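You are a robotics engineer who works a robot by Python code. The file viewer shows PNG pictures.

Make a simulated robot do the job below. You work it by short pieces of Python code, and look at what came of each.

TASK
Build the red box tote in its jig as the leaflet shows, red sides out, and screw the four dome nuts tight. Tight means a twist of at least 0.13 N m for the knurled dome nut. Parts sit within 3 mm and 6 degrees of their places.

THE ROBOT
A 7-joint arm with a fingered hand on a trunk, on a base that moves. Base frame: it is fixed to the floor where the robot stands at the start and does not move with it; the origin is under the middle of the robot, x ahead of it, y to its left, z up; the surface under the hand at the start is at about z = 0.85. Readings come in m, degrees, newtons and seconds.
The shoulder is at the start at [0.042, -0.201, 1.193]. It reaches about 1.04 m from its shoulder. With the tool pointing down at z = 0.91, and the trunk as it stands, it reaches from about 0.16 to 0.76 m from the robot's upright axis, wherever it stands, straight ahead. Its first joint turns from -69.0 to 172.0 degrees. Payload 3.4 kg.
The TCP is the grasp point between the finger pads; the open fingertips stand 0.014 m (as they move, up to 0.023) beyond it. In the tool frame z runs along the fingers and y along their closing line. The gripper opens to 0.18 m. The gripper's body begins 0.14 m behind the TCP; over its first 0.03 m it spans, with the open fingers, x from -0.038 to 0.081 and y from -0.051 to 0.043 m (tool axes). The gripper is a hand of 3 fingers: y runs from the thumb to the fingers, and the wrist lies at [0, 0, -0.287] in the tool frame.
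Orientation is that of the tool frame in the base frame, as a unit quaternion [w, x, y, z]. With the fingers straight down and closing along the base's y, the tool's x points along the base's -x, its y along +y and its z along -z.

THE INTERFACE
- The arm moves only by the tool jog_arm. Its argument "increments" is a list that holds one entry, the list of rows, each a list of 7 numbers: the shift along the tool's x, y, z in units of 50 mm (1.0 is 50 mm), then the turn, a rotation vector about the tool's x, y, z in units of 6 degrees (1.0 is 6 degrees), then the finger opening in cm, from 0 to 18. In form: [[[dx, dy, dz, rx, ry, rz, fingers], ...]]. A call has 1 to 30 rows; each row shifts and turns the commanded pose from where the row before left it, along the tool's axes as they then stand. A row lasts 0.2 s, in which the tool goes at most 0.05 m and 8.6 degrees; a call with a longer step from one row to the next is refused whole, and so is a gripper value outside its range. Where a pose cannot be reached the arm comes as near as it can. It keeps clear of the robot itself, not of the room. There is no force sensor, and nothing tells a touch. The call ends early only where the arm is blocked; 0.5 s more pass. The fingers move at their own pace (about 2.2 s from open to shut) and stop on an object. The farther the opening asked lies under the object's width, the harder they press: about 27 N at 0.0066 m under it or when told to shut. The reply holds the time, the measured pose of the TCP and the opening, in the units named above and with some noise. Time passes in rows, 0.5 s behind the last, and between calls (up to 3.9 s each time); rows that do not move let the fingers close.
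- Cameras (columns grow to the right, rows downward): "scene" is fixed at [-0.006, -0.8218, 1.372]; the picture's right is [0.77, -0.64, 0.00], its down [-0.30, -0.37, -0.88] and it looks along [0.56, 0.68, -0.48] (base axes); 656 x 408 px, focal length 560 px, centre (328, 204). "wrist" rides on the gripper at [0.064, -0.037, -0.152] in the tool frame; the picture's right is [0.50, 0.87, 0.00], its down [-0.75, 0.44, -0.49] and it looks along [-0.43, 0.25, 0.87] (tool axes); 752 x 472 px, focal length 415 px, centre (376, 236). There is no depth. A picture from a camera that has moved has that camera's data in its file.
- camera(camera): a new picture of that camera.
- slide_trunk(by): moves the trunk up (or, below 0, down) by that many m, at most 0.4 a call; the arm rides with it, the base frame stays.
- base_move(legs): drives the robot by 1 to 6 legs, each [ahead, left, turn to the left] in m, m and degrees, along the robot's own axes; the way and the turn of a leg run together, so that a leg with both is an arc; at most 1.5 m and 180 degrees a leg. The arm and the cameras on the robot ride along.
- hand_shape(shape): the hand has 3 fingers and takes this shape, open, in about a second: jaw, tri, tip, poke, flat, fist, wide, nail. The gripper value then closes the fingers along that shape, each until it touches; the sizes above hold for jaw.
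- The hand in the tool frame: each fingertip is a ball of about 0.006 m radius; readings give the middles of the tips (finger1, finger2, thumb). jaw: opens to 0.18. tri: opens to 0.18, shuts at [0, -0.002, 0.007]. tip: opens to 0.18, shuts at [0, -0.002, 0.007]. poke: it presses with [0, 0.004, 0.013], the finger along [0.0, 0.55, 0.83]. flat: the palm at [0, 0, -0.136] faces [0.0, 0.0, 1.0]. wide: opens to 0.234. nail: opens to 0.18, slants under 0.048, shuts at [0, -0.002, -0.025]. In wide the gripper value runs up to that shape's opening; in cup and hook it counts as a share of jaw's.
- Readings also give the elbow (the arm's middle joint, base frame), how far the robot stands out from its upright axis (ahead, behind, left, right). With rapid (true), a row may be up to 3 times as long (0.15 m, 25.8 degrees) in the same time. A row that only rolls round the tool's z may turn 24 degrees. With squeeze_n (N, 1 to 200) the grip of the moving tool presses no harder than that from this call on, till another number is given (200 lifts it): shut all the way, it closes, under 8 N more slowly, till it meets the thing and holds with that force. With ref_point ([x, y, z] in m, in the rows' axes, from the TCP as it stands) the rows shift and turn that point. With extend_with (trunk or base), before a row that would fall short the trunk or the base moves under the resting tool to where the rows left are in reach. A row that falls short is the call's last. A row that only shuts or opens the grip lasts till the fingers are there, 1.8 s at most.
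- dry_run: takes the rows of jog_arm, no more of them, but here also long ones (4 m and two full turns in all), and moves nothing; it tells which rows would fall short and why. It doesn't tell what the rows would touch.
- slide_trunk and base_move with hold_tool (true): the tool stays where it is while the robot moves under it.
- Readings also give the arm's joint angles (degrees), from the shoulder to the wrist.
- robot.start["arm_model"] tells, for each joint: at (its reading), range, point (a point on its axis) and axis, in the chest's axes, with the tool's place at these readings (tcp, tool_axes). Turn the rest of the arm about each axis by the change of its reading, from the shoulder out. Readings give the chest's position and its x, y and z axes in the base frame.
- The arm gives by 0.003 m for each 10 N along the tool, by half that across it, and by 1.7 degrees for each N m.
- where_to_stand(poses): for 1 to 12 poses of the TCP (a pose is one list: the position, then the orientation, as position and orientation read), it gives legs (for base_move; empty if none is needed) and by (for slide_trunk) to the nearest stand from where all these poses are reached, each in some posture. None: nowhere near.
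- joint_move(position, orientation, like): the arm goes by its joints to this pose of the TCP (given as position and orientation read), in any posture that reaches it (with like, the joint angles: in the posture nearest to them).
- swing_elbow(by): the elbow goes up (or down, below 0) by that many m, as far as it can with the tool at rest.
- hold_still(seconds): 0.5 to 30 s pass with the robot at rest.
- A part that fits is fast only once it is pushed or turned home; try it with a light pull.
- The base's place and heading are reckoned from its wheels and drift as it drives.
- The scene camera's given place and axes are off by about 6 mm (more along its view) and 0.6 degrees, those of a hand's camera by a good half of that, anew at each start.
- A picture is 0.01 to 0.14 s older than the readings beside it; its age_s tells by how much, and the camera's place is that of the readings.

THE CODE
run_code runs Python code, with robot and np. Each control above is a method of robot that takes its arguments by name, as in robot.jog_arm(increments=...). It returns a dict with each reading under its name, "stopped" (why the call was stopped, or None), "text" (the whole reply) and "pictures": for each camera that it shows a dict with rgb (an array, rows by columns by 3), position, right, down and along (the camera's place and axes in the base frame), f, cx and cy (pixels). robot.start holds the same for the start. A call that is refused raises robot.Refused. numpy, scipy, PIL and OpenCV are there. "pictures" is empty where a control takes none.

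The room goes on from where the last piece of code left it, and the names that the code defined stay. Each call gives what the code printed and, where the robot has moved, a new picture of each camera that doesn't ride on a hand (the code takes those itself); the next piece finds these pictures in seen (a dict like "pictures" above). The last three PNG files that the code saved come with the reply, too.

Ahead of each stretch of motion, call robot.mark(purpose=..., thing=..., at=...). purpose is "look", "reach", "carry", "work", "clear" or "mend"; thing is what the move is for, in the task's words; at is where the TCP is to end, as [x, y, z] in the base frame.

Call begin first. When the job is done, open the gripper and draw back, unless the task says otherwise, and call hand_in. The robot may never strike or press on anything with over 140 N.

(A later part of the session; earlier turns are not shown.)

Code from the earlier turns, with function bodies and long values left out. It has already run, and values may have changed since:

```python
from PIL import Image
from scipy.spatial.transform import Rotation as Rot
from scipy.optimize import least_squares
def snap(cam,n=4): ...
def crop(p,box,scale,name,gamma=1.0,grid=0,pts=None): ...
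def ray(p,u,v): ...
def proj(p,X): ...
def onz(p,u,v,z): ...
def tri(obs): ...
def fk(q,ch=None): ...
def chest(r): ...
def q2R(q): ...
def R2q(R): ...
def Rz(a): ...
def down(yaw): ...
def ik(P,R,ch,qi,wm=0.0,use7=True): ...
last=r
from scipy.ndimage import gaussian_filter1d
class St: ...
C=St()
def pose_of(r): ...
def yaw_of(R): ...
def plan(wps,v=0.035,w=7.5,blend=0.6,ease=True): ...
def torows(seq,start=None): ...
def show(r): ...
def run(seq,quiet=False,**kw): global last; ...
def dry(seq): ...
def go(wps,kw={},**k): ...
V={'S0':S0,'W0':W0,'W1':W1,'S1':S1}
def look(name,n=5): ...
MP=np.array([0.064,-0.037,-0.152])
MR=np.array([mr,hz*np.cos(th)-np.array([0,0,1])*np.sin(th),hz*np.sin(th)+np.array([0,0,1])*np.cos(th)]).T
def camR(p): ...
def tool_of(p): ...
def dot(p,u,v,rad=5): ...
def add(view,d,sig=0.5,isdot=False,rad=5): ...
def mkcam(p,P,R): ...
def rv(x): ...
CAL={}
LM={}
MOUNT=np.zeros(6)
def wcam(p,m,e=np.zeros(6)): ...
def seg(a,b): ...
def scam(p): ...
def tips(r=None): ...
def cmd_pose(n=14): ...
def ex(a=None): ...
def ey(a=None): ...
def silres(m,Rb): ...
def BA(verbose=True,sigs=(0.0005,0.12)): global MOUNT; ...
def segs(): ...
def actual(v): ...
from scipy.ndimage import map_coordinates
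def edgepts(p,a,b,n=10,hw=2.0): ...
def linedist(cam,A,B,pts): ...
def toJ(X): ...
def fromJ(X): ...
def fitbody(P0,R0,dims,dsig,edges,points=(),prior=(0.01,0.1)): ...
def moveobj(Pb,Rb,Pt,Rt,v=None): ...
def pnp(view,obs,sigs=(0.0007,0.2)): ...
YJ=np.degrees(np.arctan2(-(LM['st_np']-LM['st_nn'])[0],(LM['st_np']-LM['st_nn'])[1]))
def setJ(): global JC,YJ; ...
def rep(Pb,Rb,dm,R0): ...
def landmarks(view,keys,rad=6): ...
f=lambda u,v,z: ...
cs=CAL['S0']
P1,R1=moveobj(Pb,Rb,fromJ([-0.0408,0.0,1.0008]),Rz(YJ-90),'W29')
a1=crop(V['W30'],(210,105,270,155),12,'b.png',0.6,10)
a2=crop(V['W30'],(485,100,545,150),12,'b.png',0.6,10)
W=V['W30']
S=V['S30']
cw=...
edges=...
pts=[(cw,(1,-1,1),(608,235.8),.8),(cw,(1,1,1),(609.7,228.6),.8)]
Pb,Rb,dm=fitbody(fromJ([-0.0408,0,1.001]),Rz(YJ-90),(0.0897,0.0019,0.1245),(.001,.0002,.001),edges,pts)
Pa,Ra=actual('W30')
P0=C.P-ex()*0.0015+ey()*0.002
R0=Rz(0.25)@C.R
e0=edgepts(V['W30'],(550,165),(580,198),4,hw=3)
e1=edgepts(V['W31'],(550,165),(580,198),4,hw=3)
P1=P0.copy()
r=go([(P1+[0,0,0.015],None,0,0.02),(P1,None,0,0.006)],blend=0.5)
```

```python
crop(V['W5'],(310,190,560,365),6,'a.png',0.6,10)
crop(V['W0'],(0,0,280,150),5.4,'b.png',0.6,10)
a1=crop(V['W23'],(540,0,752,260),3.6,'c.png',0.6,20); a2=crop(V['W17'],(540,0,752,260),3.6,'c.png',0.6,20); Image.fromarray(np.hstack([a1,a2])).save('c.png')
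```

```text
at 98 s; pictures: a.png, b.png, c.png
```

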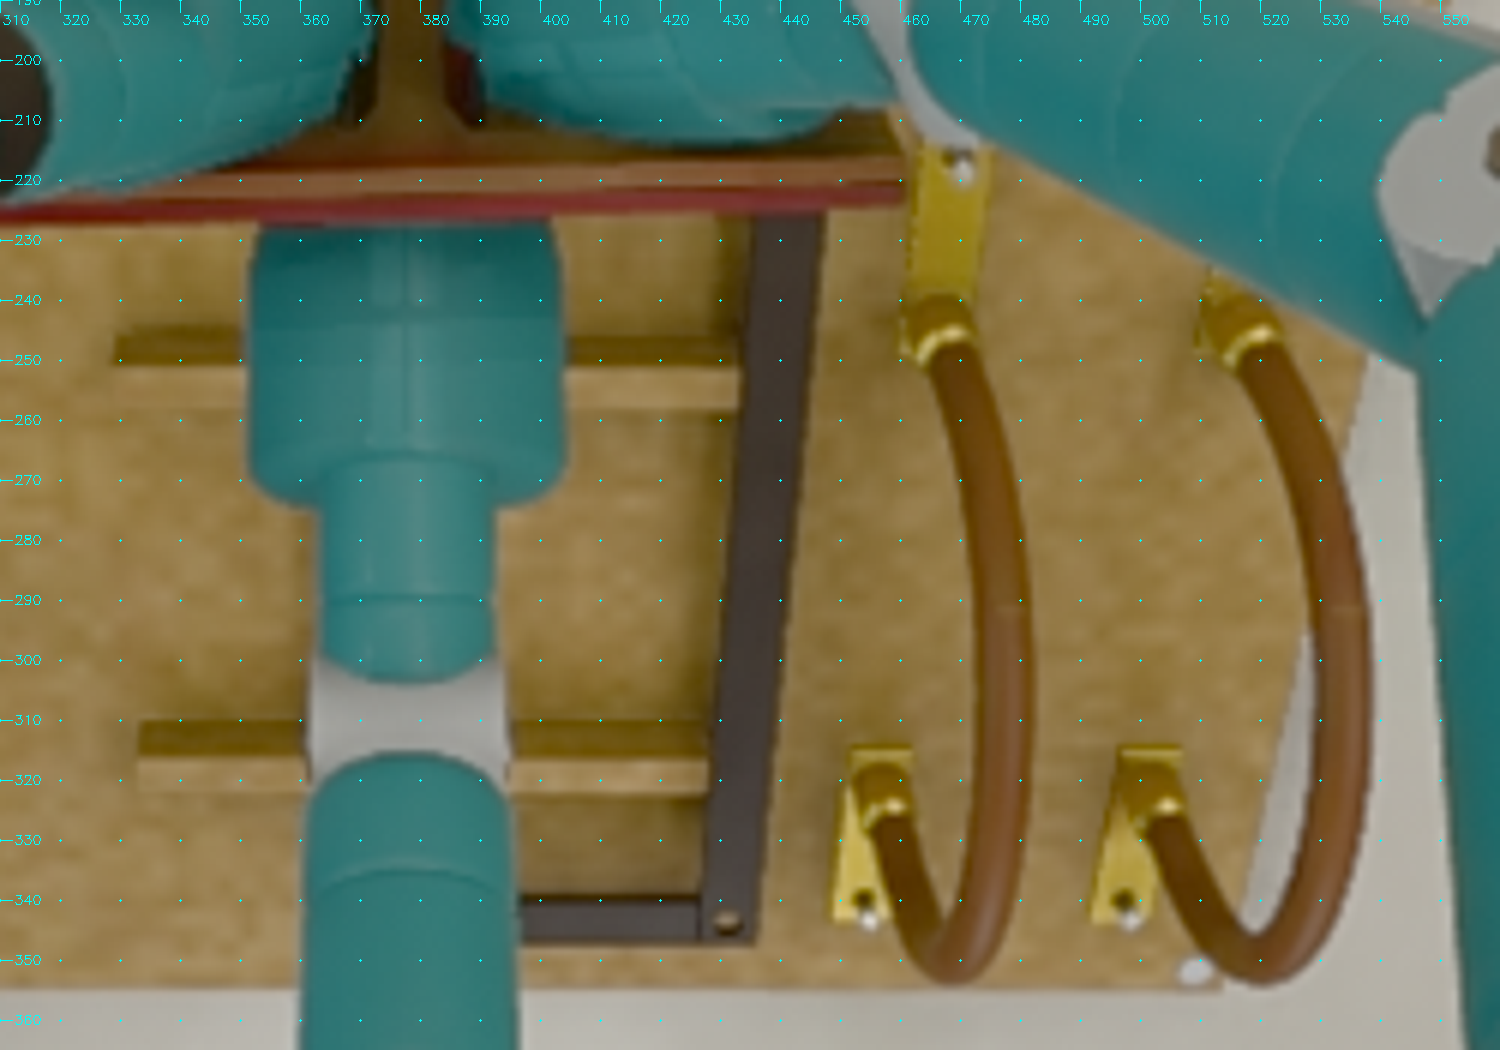

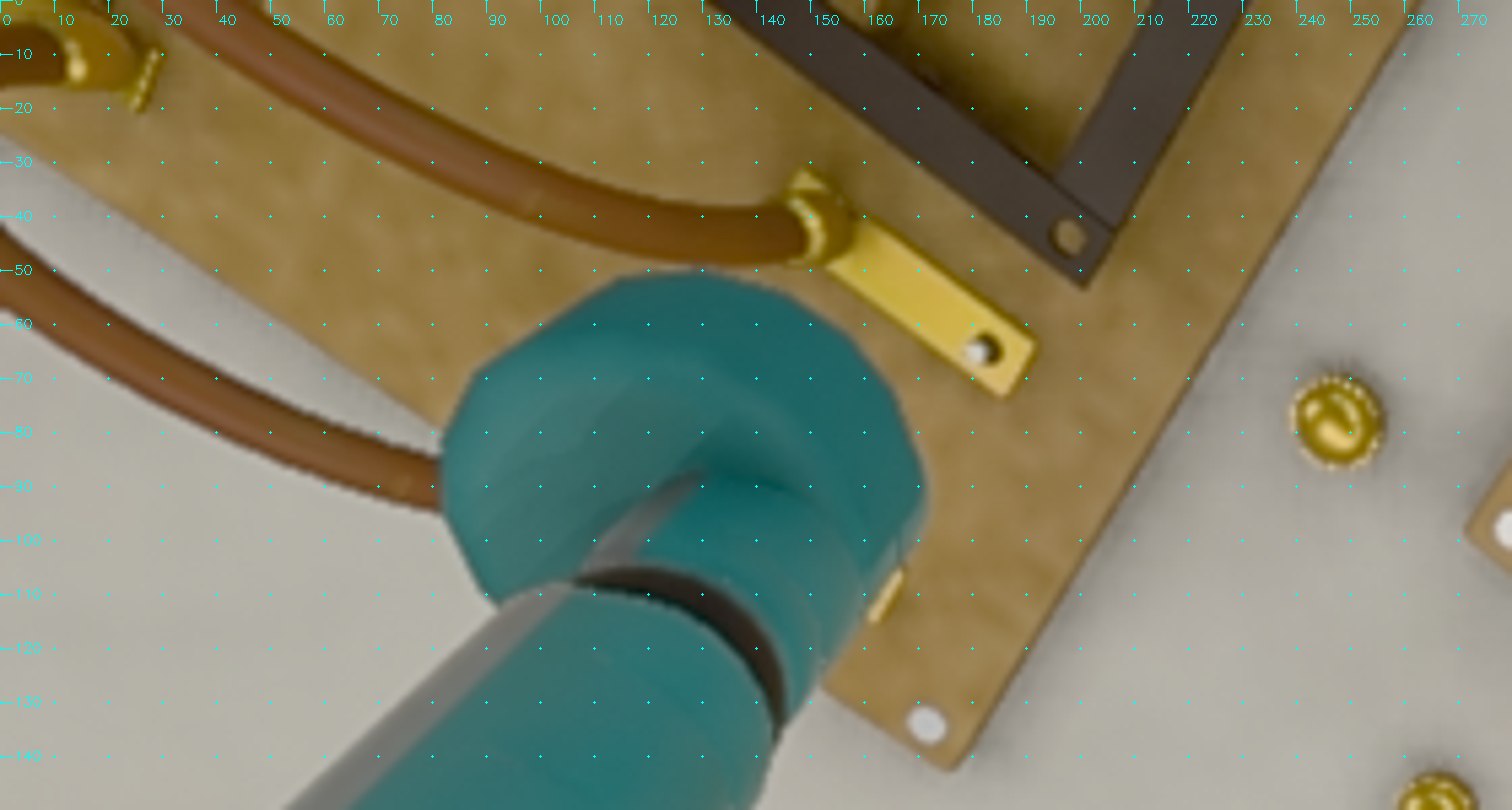

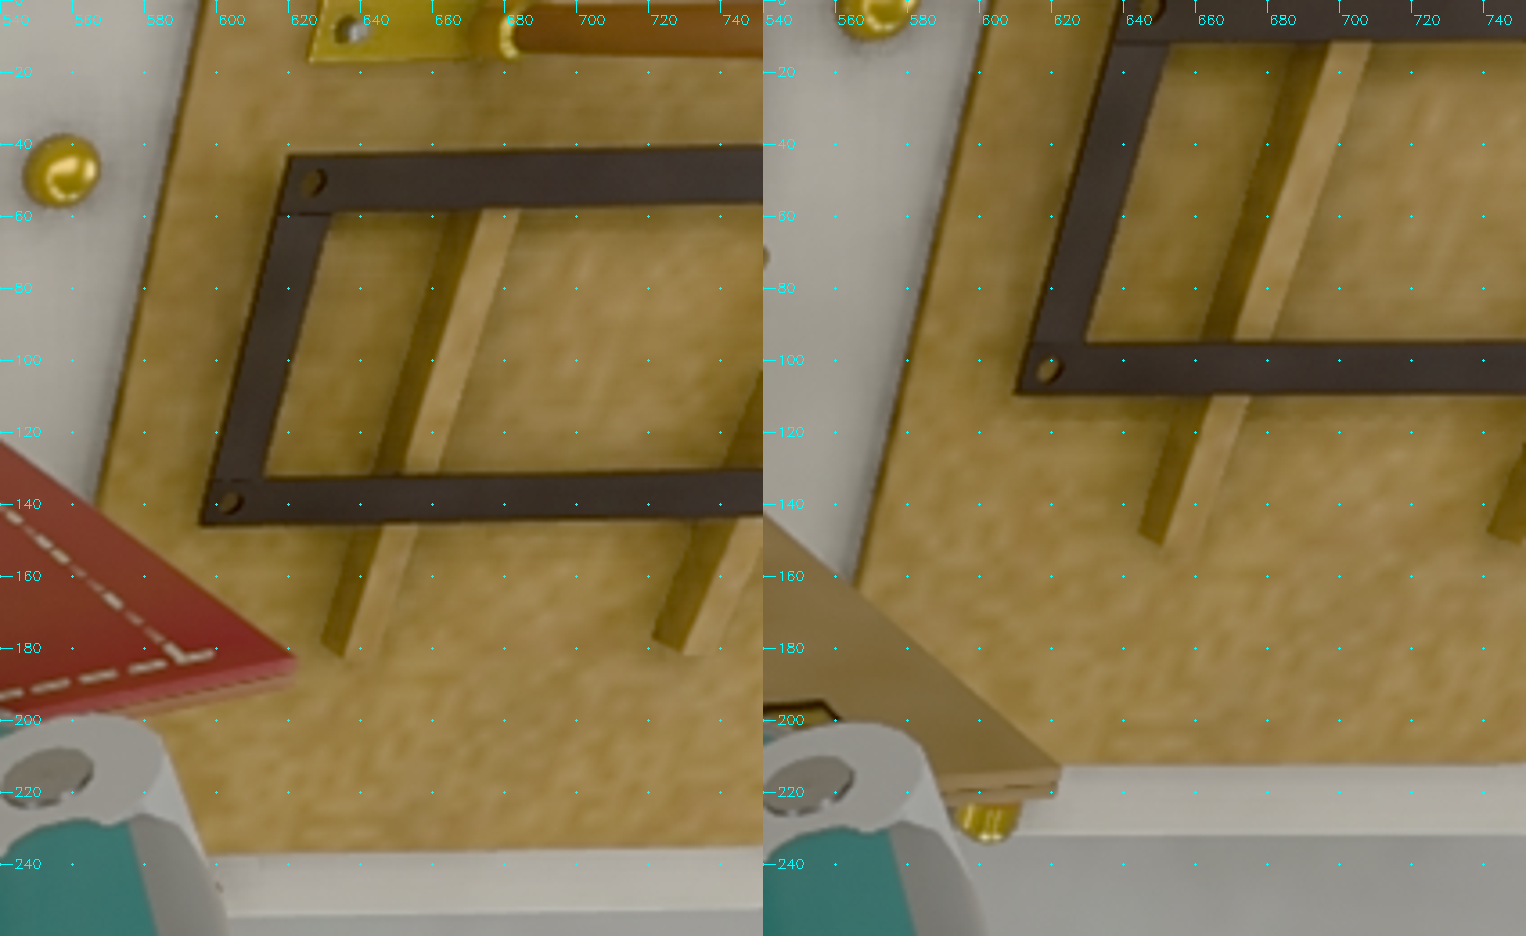

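```python
CAL['W23']=CAL['W23b']
def T(name,*o):
    X,res=tri([(CAL[v],uv) for v,uv in o]); print(name,np.round(toJ(X)*1000,1),[x.tolist() for x in res]); return X
cs=CAL['S0']
FH={}
FH['pp']=T('hole pp',('S0',(350.6,252.7)),('W23',(627,50.7)),('W0',(197.7,44)))
FH['np']=T('hole np',('S0',(305.2,267.2)),('W23',(604,139.5)),('W17',(619.5,102.7)))
FH['pn']=T('hole pn',('S0',(426.4,321.6)),('W5',(431.2,343.6)))
T('corner pp',('S0',(351.8,250.5)),('W23',(620.8,43)),('W0',(200.8,53.5)))
T('corner np',('S0',(300,267.3)),('W23',(596.5,145.3)),('W17',(611,109.3)))
T('corner pn',('S0',(433.3,323.7)),('W5',(436,347.5)))
zf=FH['pp'][2]
print('hole nn',toJ(onz(cs,376.2,342.5,zf))*1000,'corner nn',toJ(onz(cs,375.3,348,zf))*1000)
T('bar1 end top',('S0',(293.5,299.6)),('W5',(329,258)))
T('bar2 end top',('S0',(328,341.3)),('W5',(333,322)))
T('pin1 p',('S0',(369.8,253.3)),('W5',(470.6,218.8)),('W0',(180.6,65.3)))
T('pin1 n',('S0',(448.3,321.2)),('W5',(454.8,343.3)))
T('pin2 n',('S0',(480.8,307.8)),('W5',(498.4,343.3)))
T('ferrule1 n',('S0',(432,303.5)),('W5',(457.5,325)))
T('ferrule1 p',('S0',(383,261.5)),('W5',(467.3,248)))
T('tab1 corner',('S0',(454.6,326.6)),('W5',(458,343.3)))
# handle arch from the scene picture, in its own plane
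def onx(c,u,v,xj):
    d=ray(c,u,v)@Rz(YJ); o=toJ(c['position']); return o+d*(xj-o[0])/d[0]
for xj in (0.1135,):
    print([np.round(onx(cs,u,v,xj)*1000) for u,v in[(383.5,255),(386,240),(392,233),(400,232.5),(412,239),(422,252),(429,268),(432.5,285),(432.5,300)]])
print('board',toJ(LM['board_nn'])*1000,toJ(LM['board_pp'])*1000)
```

```text
hole pp [  76.7 -227.5  873.4] [[-0.2, 0.2], [0.7, -0.0], [0.3, 0.6]]
hole np [  -5.  -226.8  873.1] [[0.0, 0.0], [0.0, 0.3], [-0.1, -0.3]]
hole pn [  76.7 -419.2  872.5] [[-0.8, 0.4], [0.8, 0.5]]
corner pp [  83.2 -221.   871.9] [[-0.2, 0.1], [0.8, -0.2], [0.3, 0.4]]
corner np [ -11.2 -221.3  871.7] [[0.0, 0.0], [-0.1, 0.3], [0.1, -0.4]]
corner pn [  83.3 -426.5  871.9] [[-0.5, 0.2], [0.5, 0.3]]
hole nn [  -4.2851 -420.1893  873.4257] corner nn [ -10.9425 -427.9561  873.4257]
bar1 end top [ -54.5 -284.1  868.6] [[-0.1, 0.0], [0.1, 0.1]]
bar2 end top [ -54.8 -383.6  869. ] [[-0.2, 0.1], [0.2, 0.1]]
pin1 p [ 109.8 -233.9  865.3] [[-0.2, 0.2], [0.4, 0.5], [0.4, 0.1]]
pin1 n [ 110.3 -426.3  864.5] [[-0.7, 0.4], [0.7, 0.4]]
pin2 n [ 170.  -426.5  864.2] [[-0.5, 0.3], [0.6, 0.4]]
ferrule1 n [ 110.3 -389.6  869.3] [[-1.1, 0.6], [1.2, 0.7]]
ferrule1 p [ 109.7 -269.9  870.3] [[-0.7, 0.3], [1.0, 0.5]]
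tab1 corner [ 116.5 -433.2  857.5] [[-0.7, 0.4], [0.7, 0.4]]
[array([ 113., -267.,  880.]), array([ 113., -271.,  910.]), array([ 113., -285.,  930.]), array([ 113., -304.,  941.]), array([ 113., -332.,  945.]), array([ 113., -356.,  937.]), array([ 113., -374.,  921.]), array([ 113., -385.,  898.]), array([ 113., -388.,  874.])]
board [-121.4126 -453.7139  858.3432] [ 190.1558 -208.9014  858.285 ]
at 98 s; pictures: none, as the robot has not moved
```

```python
P0=C.P.copy()
robot.mark(purpose='clear',thing='front panel',at=[float(P0[0]),float(P0[1]),1.045])
r=run([(C.P,C.R,1.6)]); print(r['fingertips'])
Pg=fromJ([-0.0007,-0.3245,0.915])
robot.mark(purpose='reach',thing='top frame',at=[float(Pg[0]),float(Pg[1]),0.878])
seq=plan([(P0-ex()*0.001+[0,0,0.04],None,1.6,0.014),(P0+[0,-0.015,0.072],down(148),2.2,0.03),(fromJ([-0.015,-0.19,1.055]),down(205),3.0,0.04),(Pg+[0,0.005,0.045],down(255),3.2,0.04),(Pg,down(260.15),3.2,0.02)],blend=0.6,w=8.3); dry(seq)
```

```text
t 99.1 P [ 0.436  -0.0263  0.9836] err mm [-0.2 -0.2  0.1] rot err [ 0.02 -0.18  0.29] yaw 139.9 gap 0.016 q [84.0, 56.1, -89.2, 111.7, -92.9, 90.4, 5.6] stopped None
[[0.0123, 0.0078, 0.0073], [-0.0128, 0.0077, 0.0071], [0.0003, -0.0139, 0.0083]]
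21 rows: every row is in reach
fingertips at the last pose, as now bent (base frame): [[0.429, -0.343, 0.908], [0.424, -0.369, 0.908], [0.405, -0.352, 0.907]]
at 99 s; pictures: scene
```

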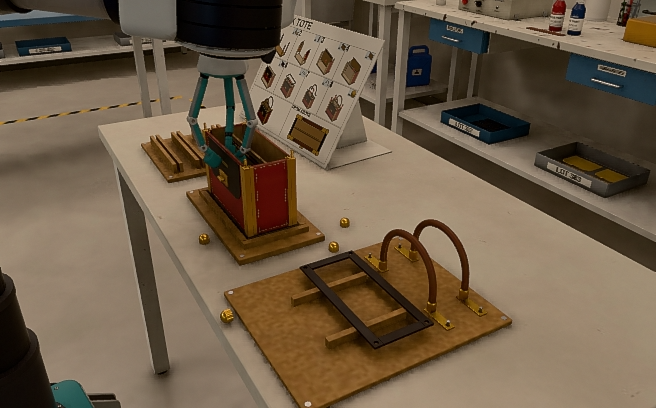

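```python
r=run(seq)
look('W33',6); V['S33']=snap('scene',8)
crop(V['W33'],(0,0,752,472),2,'a.png',0.6,50,proj(wcam(V['W33'],MOUNT),np.r_[list(FH.values()),tips()]))
crop(V['S33'],(280,210,460,360),7,'c.png',0.7,10,proj(cs,tips()))
```

```text
t 103.8 P [ 0.4164 -0.3542  0.9148] err mm [-0.8  0.2 -0.2] rot err [ 0.15 -0.18  0.19] yaw -99.7 gap 0.0295 q [71.9, 88.9, -87.7, 93.4, -91.6, 73.6, -165.8] stopped None
at 104 s; pictures: scene, a.png, c.png
```

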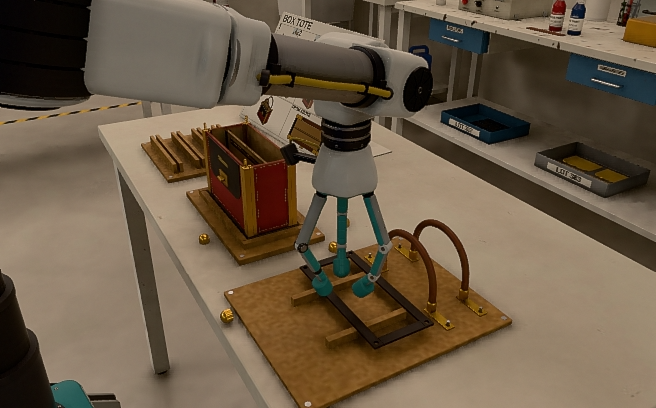

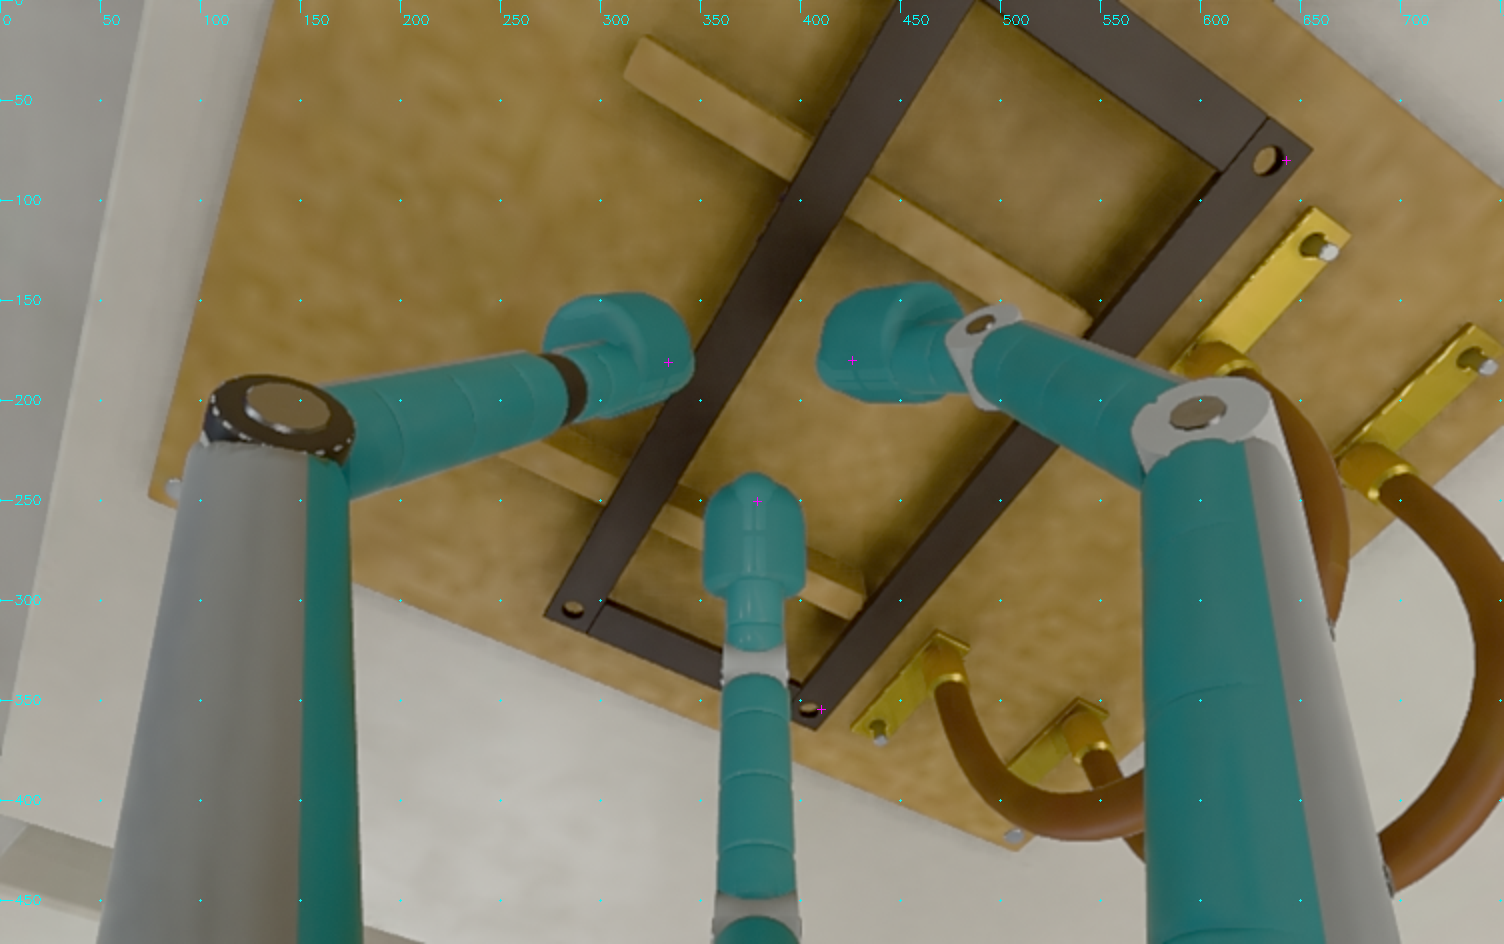

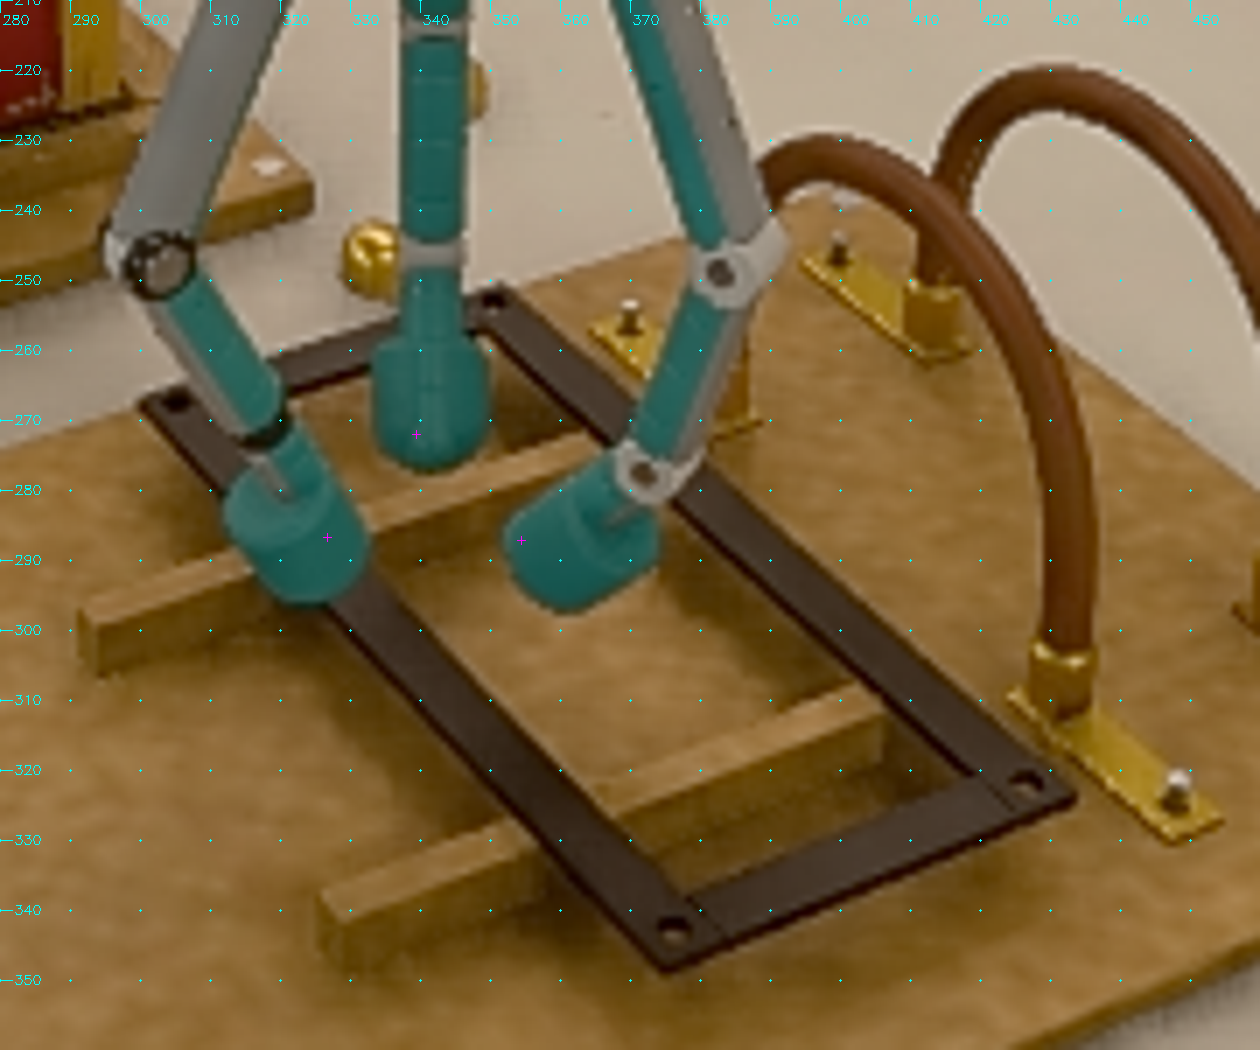

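```python
W=V['W33']
a1=crop(W,(600,50,690,140),8,'a.png',0.5,10); a2=crop(W,(660,150,752,240),8,'a.png',0.5,10); Image.fromarray(np.hstack([a1,a2])).save('a.png')
a1=crop(W,(260,280,320,330),12,'b.png',0.5,10); a2=crop(W,(390,330,450,380),12,'b.png',0.5,10); Image.fromarray(np.hstack([a1,a2])).save('b.png')
print(dot(W,506.5,417.5,7), proj(wcam(W,MOUNT),[LM['board_pn'],LM['board_nn']]))
print((tool_of(W)[0]-C.P)*1000, last['text'])
```

```text
(np.float64(507.62), np.float64(418.96)) [[509.9467 422.6991]
 [ 91.5535 250.4225]]
[-1.408  -1.1763 -0.9764] clock: 103.8
position: [0.4164, -0.3542, 0.9148]
orientation: [0.0, 0.764, 0.645, 0.002]
finger_gap: 0.0295
shape: jaw
fingertips: [[0.0192, 0.0107, 0.0073], [-0.0201, 0.0108, 0.0081], [-0.0004, -0.0216, 0.0083]]
joint angles: [71.9, 88.9, -87.7, 93.4, -91.6, 73.6, -165.8]
elbow: [0.0788, -0.4074, 1.3049]
joints allow a turn about the tool's z of: [340.0, 0.0]
trunk travel left (down, up): [-0.424, 0.119]
robot x, y, heading: [0.0181, 0.1757, -0.1]
stands out: [0.451, 0.272, 0.264, 0.667]
chest position: [0.0254, 0.1674, 1.3174]
chest axes: [[0.9999, -0.0028, -0.0105], [0.0029, 1.0, 0.0065], [0.0105, -0.0065, 0.9999]]
at 104 s; pictures: a.png, b.png
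```

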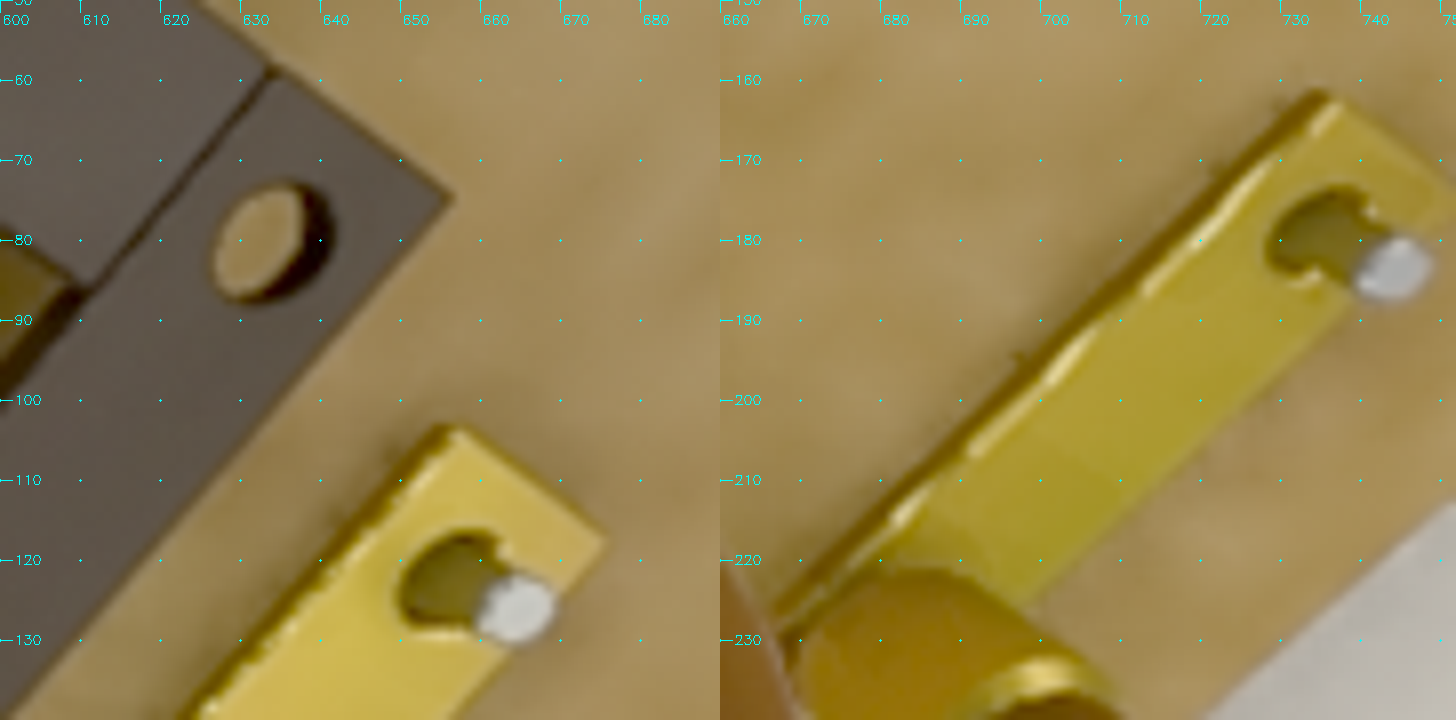

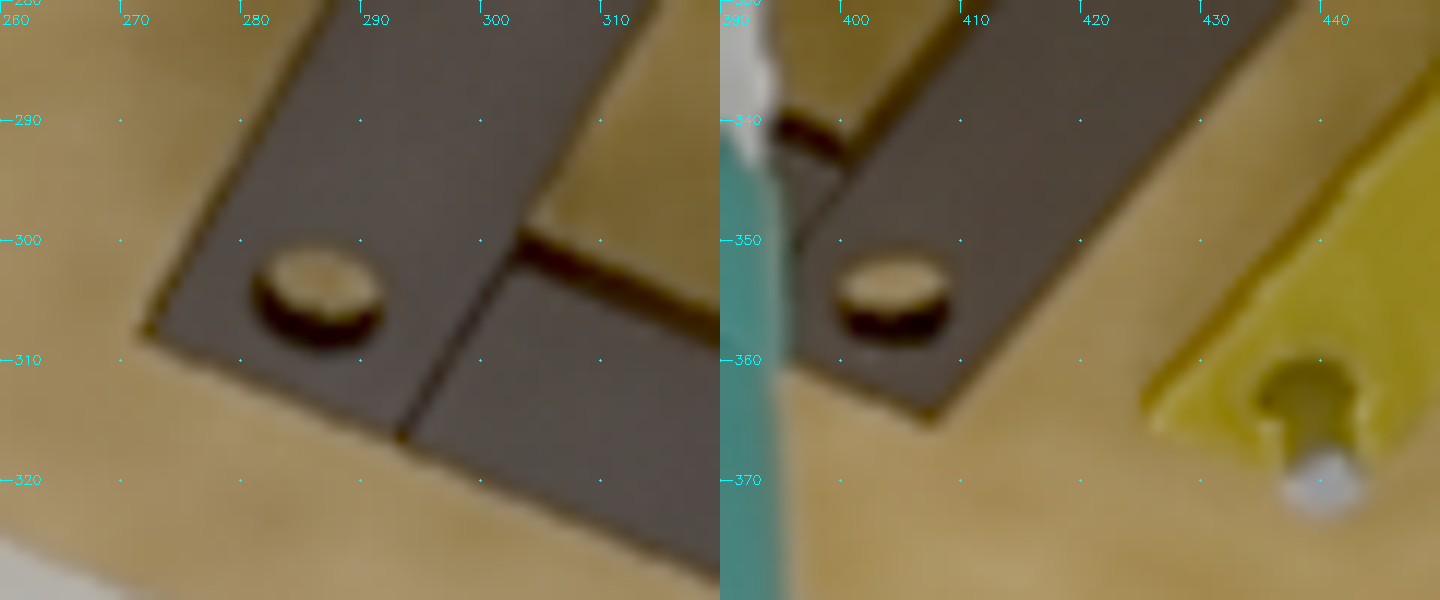

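```python
add('W33',dict(fh_pp=(634.2,80.2),fh_nn=(286.4,304.8),fh_pn=(404.4,355.1),p1p=(664.7,126.3),p1n=(440.3,370.3),p2p=(744,183.5)),0.3)
add('W33',dict(board_pn=(507,417.7)),0.6)
add('S0',dict(fh_pp=(350.6,252.7),fh_np=(305.2,267.2),fh_pn=(426.4,321.8),fh_nn=(376.2,342.6),p1p=(369.8,253.3),p1n=(448.3,321.2),p2p=(399.7,243.8),p2n=(480.8,307.8)),0.45)
add('W5',dict(fh_pn=(431.2,343.8),p1p=(470.6,218.8),p1n=(454.8,343.3),p2n=(498.4,343.3)),0.4)
add('W0',dict(fh_pp=(197.7,44),p1p=(180.6,65.3)),0.4)
add('W17',dict(fh_np=(619.5,102.7)),0.4)
add('W23b',dict(fh_pp=(627,50.7),fh_np=(604,139.5),st_pp=(232,138)),0.4)
add('W23b',{k:uv for k,uv,s in landmarks('W23b',['jig_pp','jig_pn'])},0.2)
BA(verbose=True,sigs=(0.0009,0.15)); setJ()
for k in['fh_nn','fh_np','fh_pn','fh_pp','p1p','p1n','p2p','p2n','board_nn','board_pp','st_nn','st_pp']: print(k,np.round(toJ(LM[k])*1000,1))
Pa,Ra=actual('W33');print('tcp',toJ(Pa)*1000,(Pa-C.P)*1000,np.degrees(Rot.from_matrix(Ra@C.R.T).as_rotvec()))
sx=np.linalg.norm(LM['st_nn']-LM['st_pn'])/2; sy=np.linalg.norm(LM['st_nn']-LM['st_np'])/2; print(sx,sy)
cw=CAL['W33']
Pf,Rf,dm=fitbody(fromJ([0.036,-0.323,0.873]),Rz(YJ),(sx,sy,0.003),(1e-5,1e-5,1e-5),[],[(cw,(1,1,0),(634.2,80.2),.3),(cw,(-1,-1,0),(286.4,304.8),.3),(cw,(1,-1,0),(404.4,355.1),.3)],prior=(0.01,0.004))
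print('frame',toJ(Pf)*1000,np.degrees(Rot.from_matrix(Rf@Rz(YJ).T).as_rotvec())@Rz(YJ))
```

```text
cost 94.1 mount mm [ 1.9518 -1.1768 -0.5386] deg [ 0.0266 -0.1588  0.178 ] sd [0.3657 0.2849 0.8703] [0.0613 0.0675 0.0879] Rb 0.00635650982322107 [-0.3  1.2 -0.1 -0.2 -0.1  0.7 -0.2 -0.8  1.4 -0.1 -0.  -0.1]
S0 [ 0.7 -5.8 -1.7] [-0.18 -0.27 -0.42]
W0 [-1.  -3.9  0.2] [-0.03  0.14  0.02]
W1 [-1.1  0.8 -0.2] [-0.12 -0.02 -0.04]
W11 [ 1.1 -0.2  0.5] [ 0.21 -0.01  0.01]
W15 [-0.7 -0.6  0. ] [ 0.04  0.05 -0.02]
W17 [-0.5 -1.1  0.1] [ 0.16 -0.01  0.03]
W2 [ 0.3  0.5 -0.9] [-0.03  0.04  0.05]
W21 [ 0.1  0.2 -0.1] [ 0.11 -0.04 -0.04]
W23b [ 0.1 -0.1  0.2] [ 0.01 -0.14  0.  ]
W3 [ 0.5  0.1 -0.4] [ 0.02  0.1  -0.12]
W33 [1.1 0.6 0.3] [-0.11 -0.07  0.02]
W5 [-0.8 -0.6 -0.4] [ 0.01 -0.06  0.06]
W9 [0.  0.6 0.5] [-0.04 -0.03 -0.01]
A0 [0.4557 0.2146 0.9826] [0.5 0.7 1.5] {}
A1 [0.4671 0.284  0.9826] [0.5 0.9 1.5] {}
B0 [0.4737 0.3174 0.9814] [0.6 0.9 1.3] {}
B1 [0.4855 0.3867 0.9813] [0.6 0.9 1.3] {}
D0 [0.6015 0.1832 0.9737] [0.6 0.5 1.1] {}
D1 [0.6341 0.3669 0.9738] [0.6 0.7 1.1] {}
F0 [0.544  0.1962 0.9817] [0.4 0.4 1. ] {}
F1 [0.5753 0.3738 0.9816] [0.6 0.6 1. ] {}
K0 [0.495  0.2048 0.9818] [0.4 0.4 1. ] {}
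K1 [0.5264 0.3825 0.9817] [0.5 0.6 1. ] {}
board_nn [ 0.2744 -0.4616  0.8579] [1.  1.1 1.2] {'W5': [-0.1, -0.4]}
board_np [ 0.3163 -0.2206  0.8578] [0.8 0.8 1.2] {'S0': [-0.3, -0.8]}
board_pn [ 0.5821 -0.5151  0.8578] [1.1 1.1 1.2] {'S0': [0.4, -0.6], 'W33': [-0.7, 3.6], 'W5': [-0.0, -0.5]}
board_pp [ 0.624  -0.2741  0.8579] [0.8 0.7 1.2] {}
fh_nn [ 0.394  -0.4488  0.873 ] [0.9 1.1 1.2] {}
fh_np [ 0.4284 -0.2581  0.8726] [0.7 0.7 1.2] {}
fh_pn [ 0.475  -0.4628  0.8728] [0.9 1.1 1.2] {'W5': [0.2, 1.0]}
fh_pp [ 0.5087 -0.273   0.8725] [0.7 0.6 1.2] {}
jig_nn [ 0.3796 -0.1523  0.8597] [0.6 0.5 1.1] {}
jig_np [0.4251 0.106  0.8596] [0.4 0.4 1.1] {}
jig_pn [ 0.52   -0.1771  0.8597] [0.6 0.5 1.1] {}
jig_pp [0.5655 0.0813 0.8597] [0.4 0.4 1.1] {}
p1n [ 0.507  -0.4752  0.8647] [1.  1.1 1.2] {'W5': [0.2, 0.8]}
p1p [ 0.5406 -0.2852  0.8649] [0.8 0.6 1.2] {}
p2n [ 0.5663 -0.4852  0.8638] [1.1 1.2 1.3] {}
p2p [ 0.5997 -0.2956  0.8647] [1.3 0.7 1.5] {}
rack_nn [0.4264 0.2007 0.8576] [0.4 0.4 1.1] {'S0': [0.3, -0.6]}
rack_np [0.4633 0.4102 0.8577] [0.6 0.6 1.1] {}
rack_pn [0.6162 0.1673 0.8576] [0.4 0.4 1.1] {'S0': [-1.1, 1.3]}
rack_pp [0.6531 0.3767 0.8576] [0.6 0.7 1.1] {}
st_nn [ 0.4157 -0.1228  1.0094] [0.5 0.5 1. ] {}
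st_np [0.4491 0.0668 1.0094] [0.4 0.4 1. ] {}
st_pn [ 0.4966 -0.1371  1.0094] [0.5 0.5 1. ] {}
st_pp [0.53   0.0526 1.0094] [0.4 0.4 1. ] {}
[ 0.4729 -0.0351  1.0094] -9.98346920662452
fh_nn [  -5.9 -421.1  873. ]
fh_np [  -5.2 -227.4  872.6]
fh_pn [  76.3 -420.9  872.8]
fh_pp [  76.5 -228.1  872.5]
p1p [ 110.  -234.5  864.9]
p1n [ 110.  -427.5  864.7]
p2p [ 170.1 -234.6  864.7]
p2n [ 170.  -427.1  863.8]
board_nn [-121.5 -454.5  857.9]
board_pp [ 190.2 -209.1  857.9]
st_nn [ -41.1  -96.3 1009.4]
st_pp [  41.1   96.3 1009.4]
tcp [   0.2642 -324.802   914.2849] [-0.34   -0.5852 -0.7151] [ 0.1303 -0.095   0.0958]
0.041048962223067906 0.09630008244155033
res [] [[-0.0, -0.0], [0.1, -0.0], [-0.1, 0.1]]
sd [0.1909 0.166  0.2346] [0.1853 0.1981 0.1119] dims [41.0491 96.3     3.    ]
frame [  34.9899 -324.4827  873.2416] [0.0145 0.0437 0.0208]
at 104 s; pictures: none, as the robot has not moved
```

```python
f=lambda u,v,z:np.round(toJ(onz(cw,u,v,z))*1000,1)
print('bar1',f(422,107,.8697),f(436,88,.8697),f(547,160,.8697),'bar2',f(326,265,.8697),f(336,252,.8697),f(290,233,.8697))
print('frame bar edges',f(406,69,.873),f(434,86,.873),f(303.5,301.3,.873),f(272.3,308,.873))
# pad outline in tool axes, taken at the height of the tips
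ct=mkcam(W,MP+MOUNT[:3],MR@rv(MOUNT[3:]))
def ont(u,v,z): d=ray(ct,u,v); return ct['position']+d*(z-ct['position'][2])/d[2]
for z in(0.003,0.008): print(z,[np.round(ont(u,v,z)*1000,1)[:2].tolist() for u,v in[(408,182),(410,165),(422,148),(445,143),(465,141),(480,155),(430,200),(455,201)]])
```

```text
bar1 [   1.6 -285.3  869.7] [   2.5 -275.1  869.7] [  69.3 -275.9  869.7] bar2 [   2.4 -386.2  869.7] [   3.3 -375.7  869.7] [ -23.9 -377.4  869.7]
frame bar edges [ -14.  -274.8  873. ] [   0.6 -274.6  873. ] [   1.7 -413.6  873. ] [ -12.3 -427.4  873. ]
0.003 [[17.4, 4.2], [23.9, 1.1], [32.0, 1.5], [38.0, 8.0], [42.5, 14.2], [40.8, 22.5], [15.2, 16.3], [19.9, 25.4]]
0.008 [[15.9, 5.6], [22.5, 2.4], [30.9, 2.8], [37.1, 9.5], [41.7, 15.9], [40.0, 24.5], [13.6, 18.0], [18.5, 27.5]]
at 104 s; pictures: none, as the robot has not moved
```

```python
P=C.P+(fromJ([-0.0007,-0.3265,0.8785])-Pa); P[2]=0.8780
r=go([(P+[0,0,0.016],None,2.9,0.014),(P,None,2.9,0.008)]); print(r['fingertips'])
look('W34',3); W=V['W34']
crop(W,(200,60,700,400),3,'a.png',0.6,20)
```

```text
t 105.6 P [ 0.417  -0.3559  0.8772] err mm [ 1.1  0.1 -0.8] rot err [ 0.15 -0.18  0.19] yaw -99.7 gap 0.0279 q [68.6, 87.2, -89.4, 91.2, -91.8, 68.6, -166.1] stopped None
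[[0.0182, 0.0111, 0.0087], [-0.0192, 0.0105, 0.008], [0.0008, -0.0208, 0.0078]]
at 106 s; pictures: scene, a.png
```

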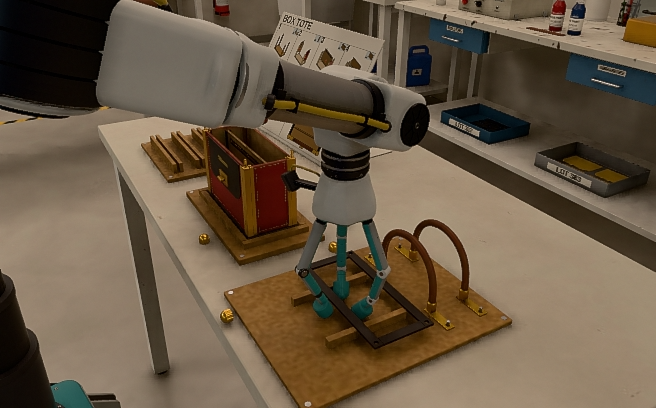

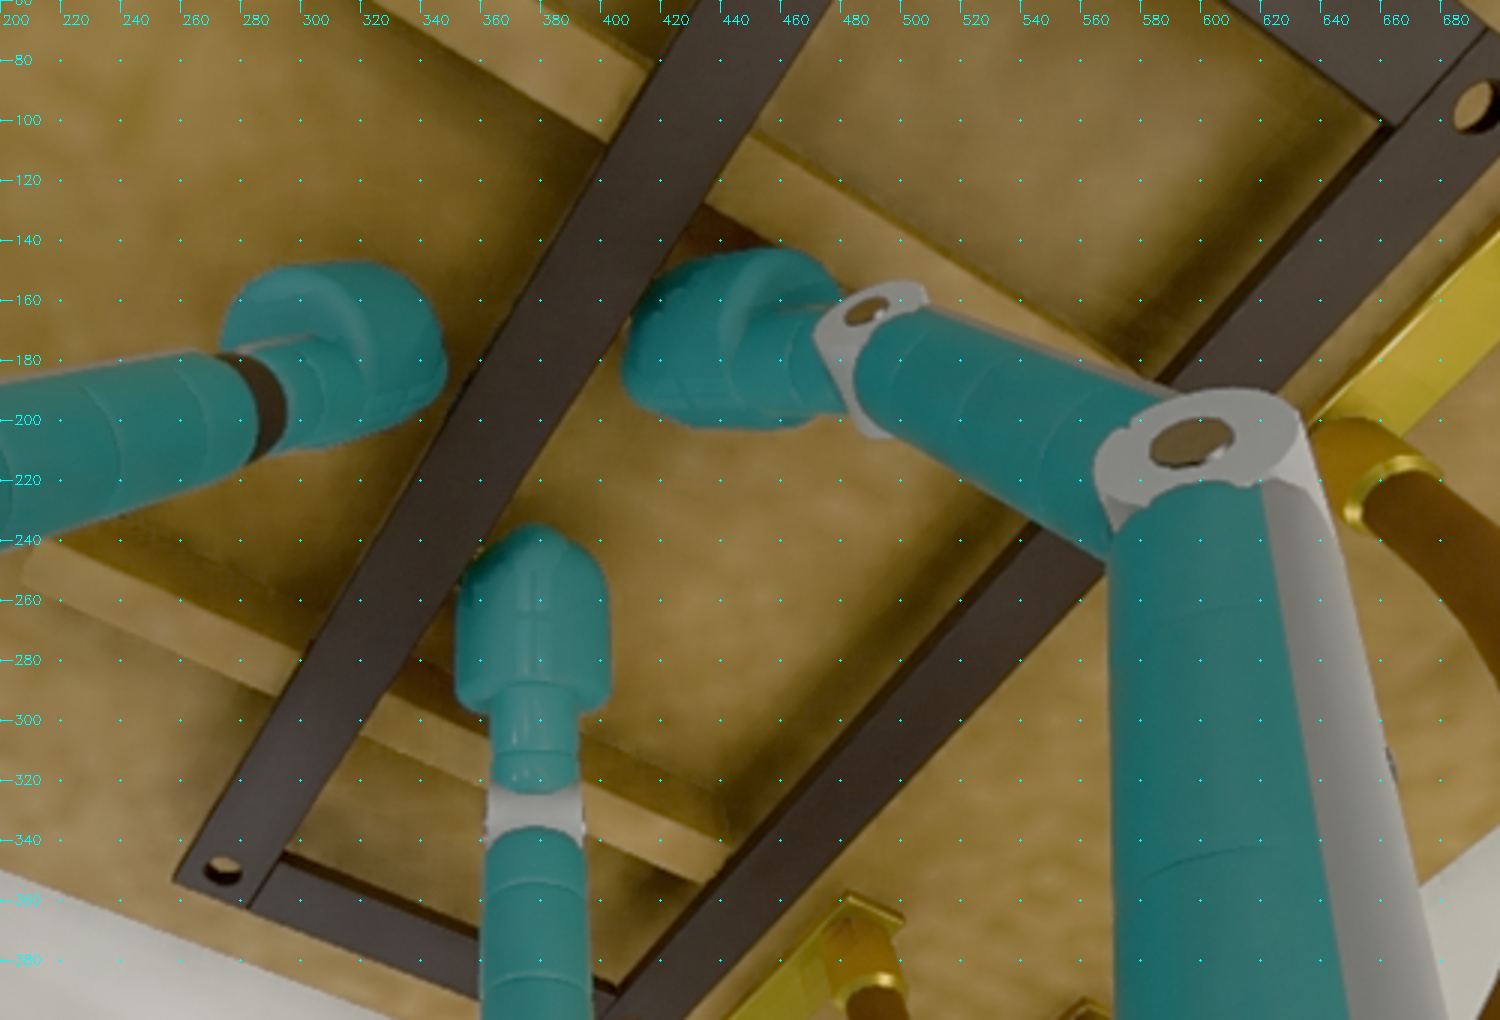

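```python
def tcam(p): return mkcam(p,MP+MOUNT[:3],MR@rv(MOUNT[3:]))
FW,FL,FB,FT=sx+0.0068,sy+0.0068,0.0136,0.003
def frame_fit(p,cam,P0,R0,hw=4,iters=3,prior=(0.01,0.1),holes=(),extra=(),verbose=True):
    img=p['rgb'];lum=img.mean(2)
    def bad(uv):
        u,v=int(uv[0]),int(uv[1])
        if not(6<u<img.shape[1]-6 and 6<v<img.shape[0]-6): return True
        q=img[v-5:v+6,u-5:u+6].reshape(-1,3); return np.any(q[:,1]>q[:,0]*1.12+3)
    E=[]
    for w_,l_,s in((FW,FL,1),(FW-FB,FL-FB,-1)):
        for a,b,n in(((-w_,-l_),(-w_,l_),(-1,0)),((w_,-l_),(w_,l_),(1,0)),((-w_,-l_),(w_,-l_),(0,-1)),((-w_,l_),(w_,l_),(0,1))): E.append((np.array(a),np.array(b),np.array(n)*s))
    P,R=P0,R0
    for it in range(iters):
        data=[]
        for a,b,n in E:
            z=-FT if (R@np.r_[n,0])@(cam['position']-(P+R@np.r_[(a+b)/2,0]))>0 else 0
            for f in np.linspace(0.04,0.96,int(np.linalg.norm(b-a)/0.006)):
                X=np.r_[a+(b-a)*f,z];Xw=P+R@X
                if (Xw-cam['position'])@cam['along']<0.03: continue
                c=proj(cam,Xw)
                if bad(c): continue
                t=proj(cam,Xw+R@np.r_[b-a,0]*0.01)-c;t/=np.linalg.norm(t);nn=np.array([-t[1],t[0]])
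                if nn@(proj(cam,Xw+R@np.r_[n,0]*0.002)-c)<0: nn=-nn
                h=hw if it==0 else 2; s=np.arange(-h-3,h+3.01,0.1)
                Q=c+s[:,None]*nn; pr=np.mean([map_coordinates(lum,[Q[:,1]+o*t[1]-.5,Q[:,0]+o*t[0]-.5],order=1) for o in(-1.5,0,1.5)],0)
                g=gaussian_filter1d(pr,6,order=1,mode='nearest');g[np.abs(s)>h]=0;i=np.argmax(g)
                if g[i]<0.7 or pr[max(i-20,0)]>75: continue
                wg=np.clip(g-0.7*g[i],0,None)*(np.abs(s-s[i])<1.2); data.append((X,c+nn*(wg@s)/wg.sum(),nn,np.r_[n,0]))
        Xs=np.array([d[0] for d in data]);Us=np.array([d[1] for d in data]);Ns=np.array([d[2] for d in data]);Bs=np.array([d[3] for d in data])
        def f(x):
            Pn,Rn=P+x[:3],rv(x[3:6])@R
            o=[((proj(cam,Pn+(Xs+Bs*x[6])@Rn.T)-Us)*Ns).sum(1)/0.5,(Pn-P0)/prior[0],Rot.from_matrix(Rn@R0.T).as_rotvec()/prior[1],[x[6]/0.0005]]
            for A,uv,sg in holes: o.append((proj(cam,Pn+Rn@np.array(A))-np.array(uv))/sg)
            for c2,A,uv,sg in extra: o.append((proj(c2,Pn+Rn@np.array(A))-np.array(uv))/sg)
            return np.concatenate(o)
        s=least_squares(f,np.zeros(7),x_scale=0.001,loss='cauchy');P,R=P+s.x[:3],rv(s.x[3:6])@R
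    if verbose: print('n',len(Xs),'mad',np.median(np.abs(s.fun[:len(Xs)]))*0.5,'grow',s.x[6]*1000,'pts',np.round(s.fun[len(Xs)+7:],1))
    return P,R,Us
RF0=np.array([[0,1,0],[1,0,0],[0,0,-1.]])   # frame axes in tool axes, thumb on the front side
Pt_,Rt_,Us=frame_fit(W,tcam(W),np.array([0.002,0.0357,0.004]),RF0,hw=6)
print(Pt_*1000,np.degrees(Rot.from_matrix(Rt_@RF0.T).as_rotvec()),'top at grip',(Pt_+Rt_@[-sx,0,0])*1000)
crop(W,(200,0,752,472),2.2,'a.png',0.6,0,np.r_[Us,proj(tcam(W),[Pt_+Rt_@[a*sx,b*sy,0] for a,b in((-1,-1),(1,-1),(1,1))])])
```

```text
n 103 mad 0.0668287568044046 grow 0.12432962933875297 pts []
[ 1.112  35.3557  3.5999] [ 0.0316 -0.1387  0.2726] top at grip [ 1.3074 -5.6928  3.5775]
at 106 s; pictures: a.png
```

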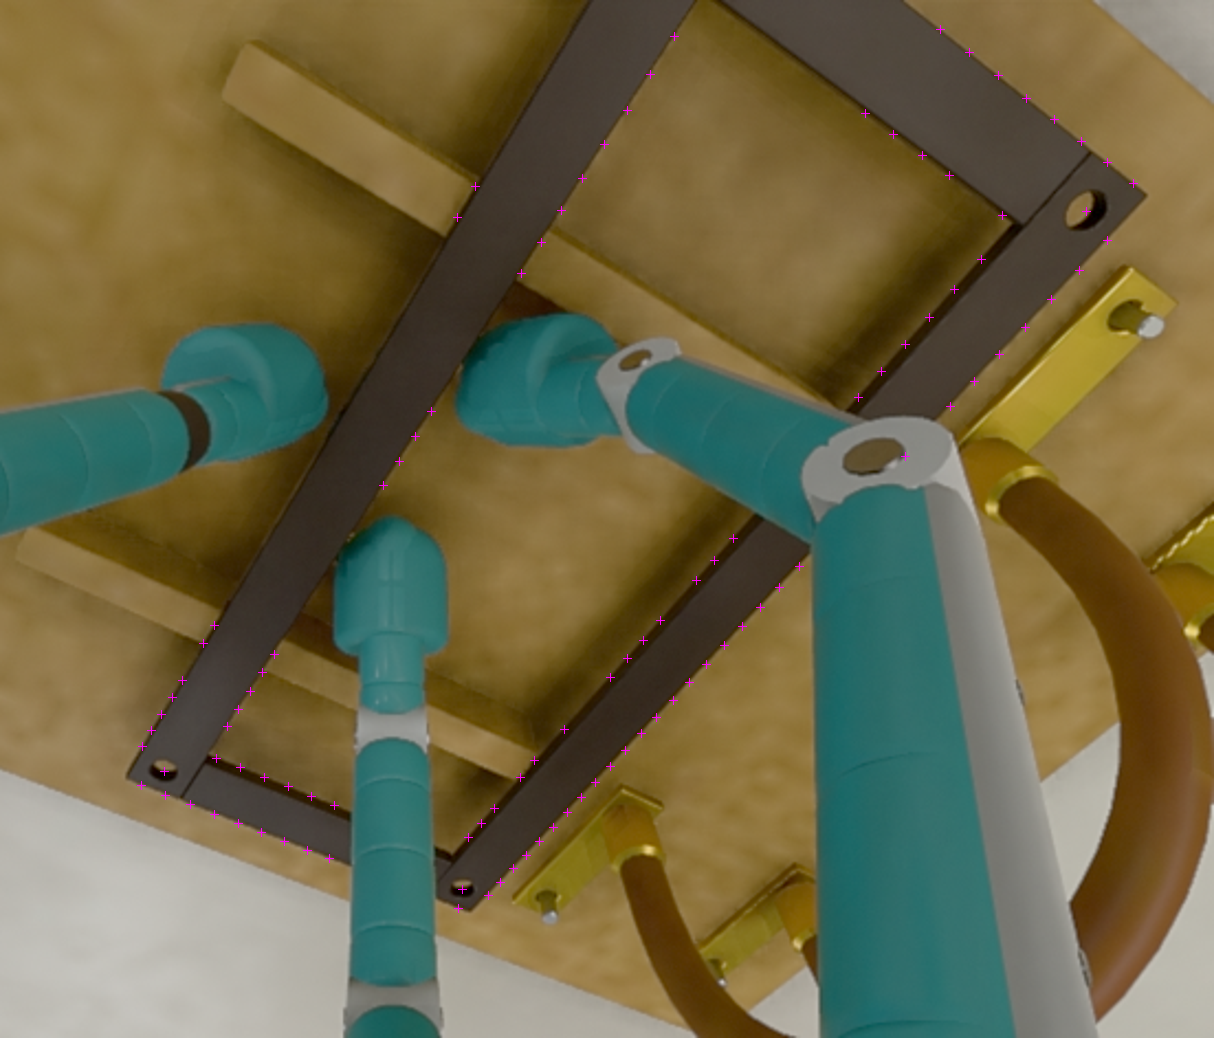

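```python
P=C.P+[0,0,0.0019]-ex()*0.0012
r=run([(P,C.R,2.5),(P,C.R,2.3),(P,C.R,0.0)],squeeze_n=16); print(r['fingertips'])
look('W35',2); W=V['W35']
Pt_,Rt_,Us=frame_fit(W,tcam(W),Pt_+[0,0.001,0.002],RF0,hw=6)
print(Pt_*1000,np.degrees(Rot.from_matrix(Rt_@RF0.T).as_rotvec()),'top at grip',(Pt_+Rt_@[-sx,0,0])*1000)
crop(W,(200,60,700,400),3,'a.png',0.6,20)
```

```text
t 106.8 P [ 0.4171 -0.356   0.8803] err mm [ 2.4 -0.3  0.4] rot err [ 0.15 -0.18  0.19] yaw -99.7 gap 0.013 q [68.7, 87.4, -89.2, 91.5, -91.8, 68.8, -166.1] stopped None
[[0.004, 0.0035, 0.0039], [-0.0039, 0.0044, 0.004], [-0.0002, -0.0048, 0.0025]]
n 33 mad 0.10765740374740977 grow 0.07984283380369982 pts []
[ 0.9027 44.0276  4.5488] [20.0753 -0.1121  0.2125] top at grip [ 1.0657  5.4729 -9.5412]
at 107 s; pictures: scene, a.png
```

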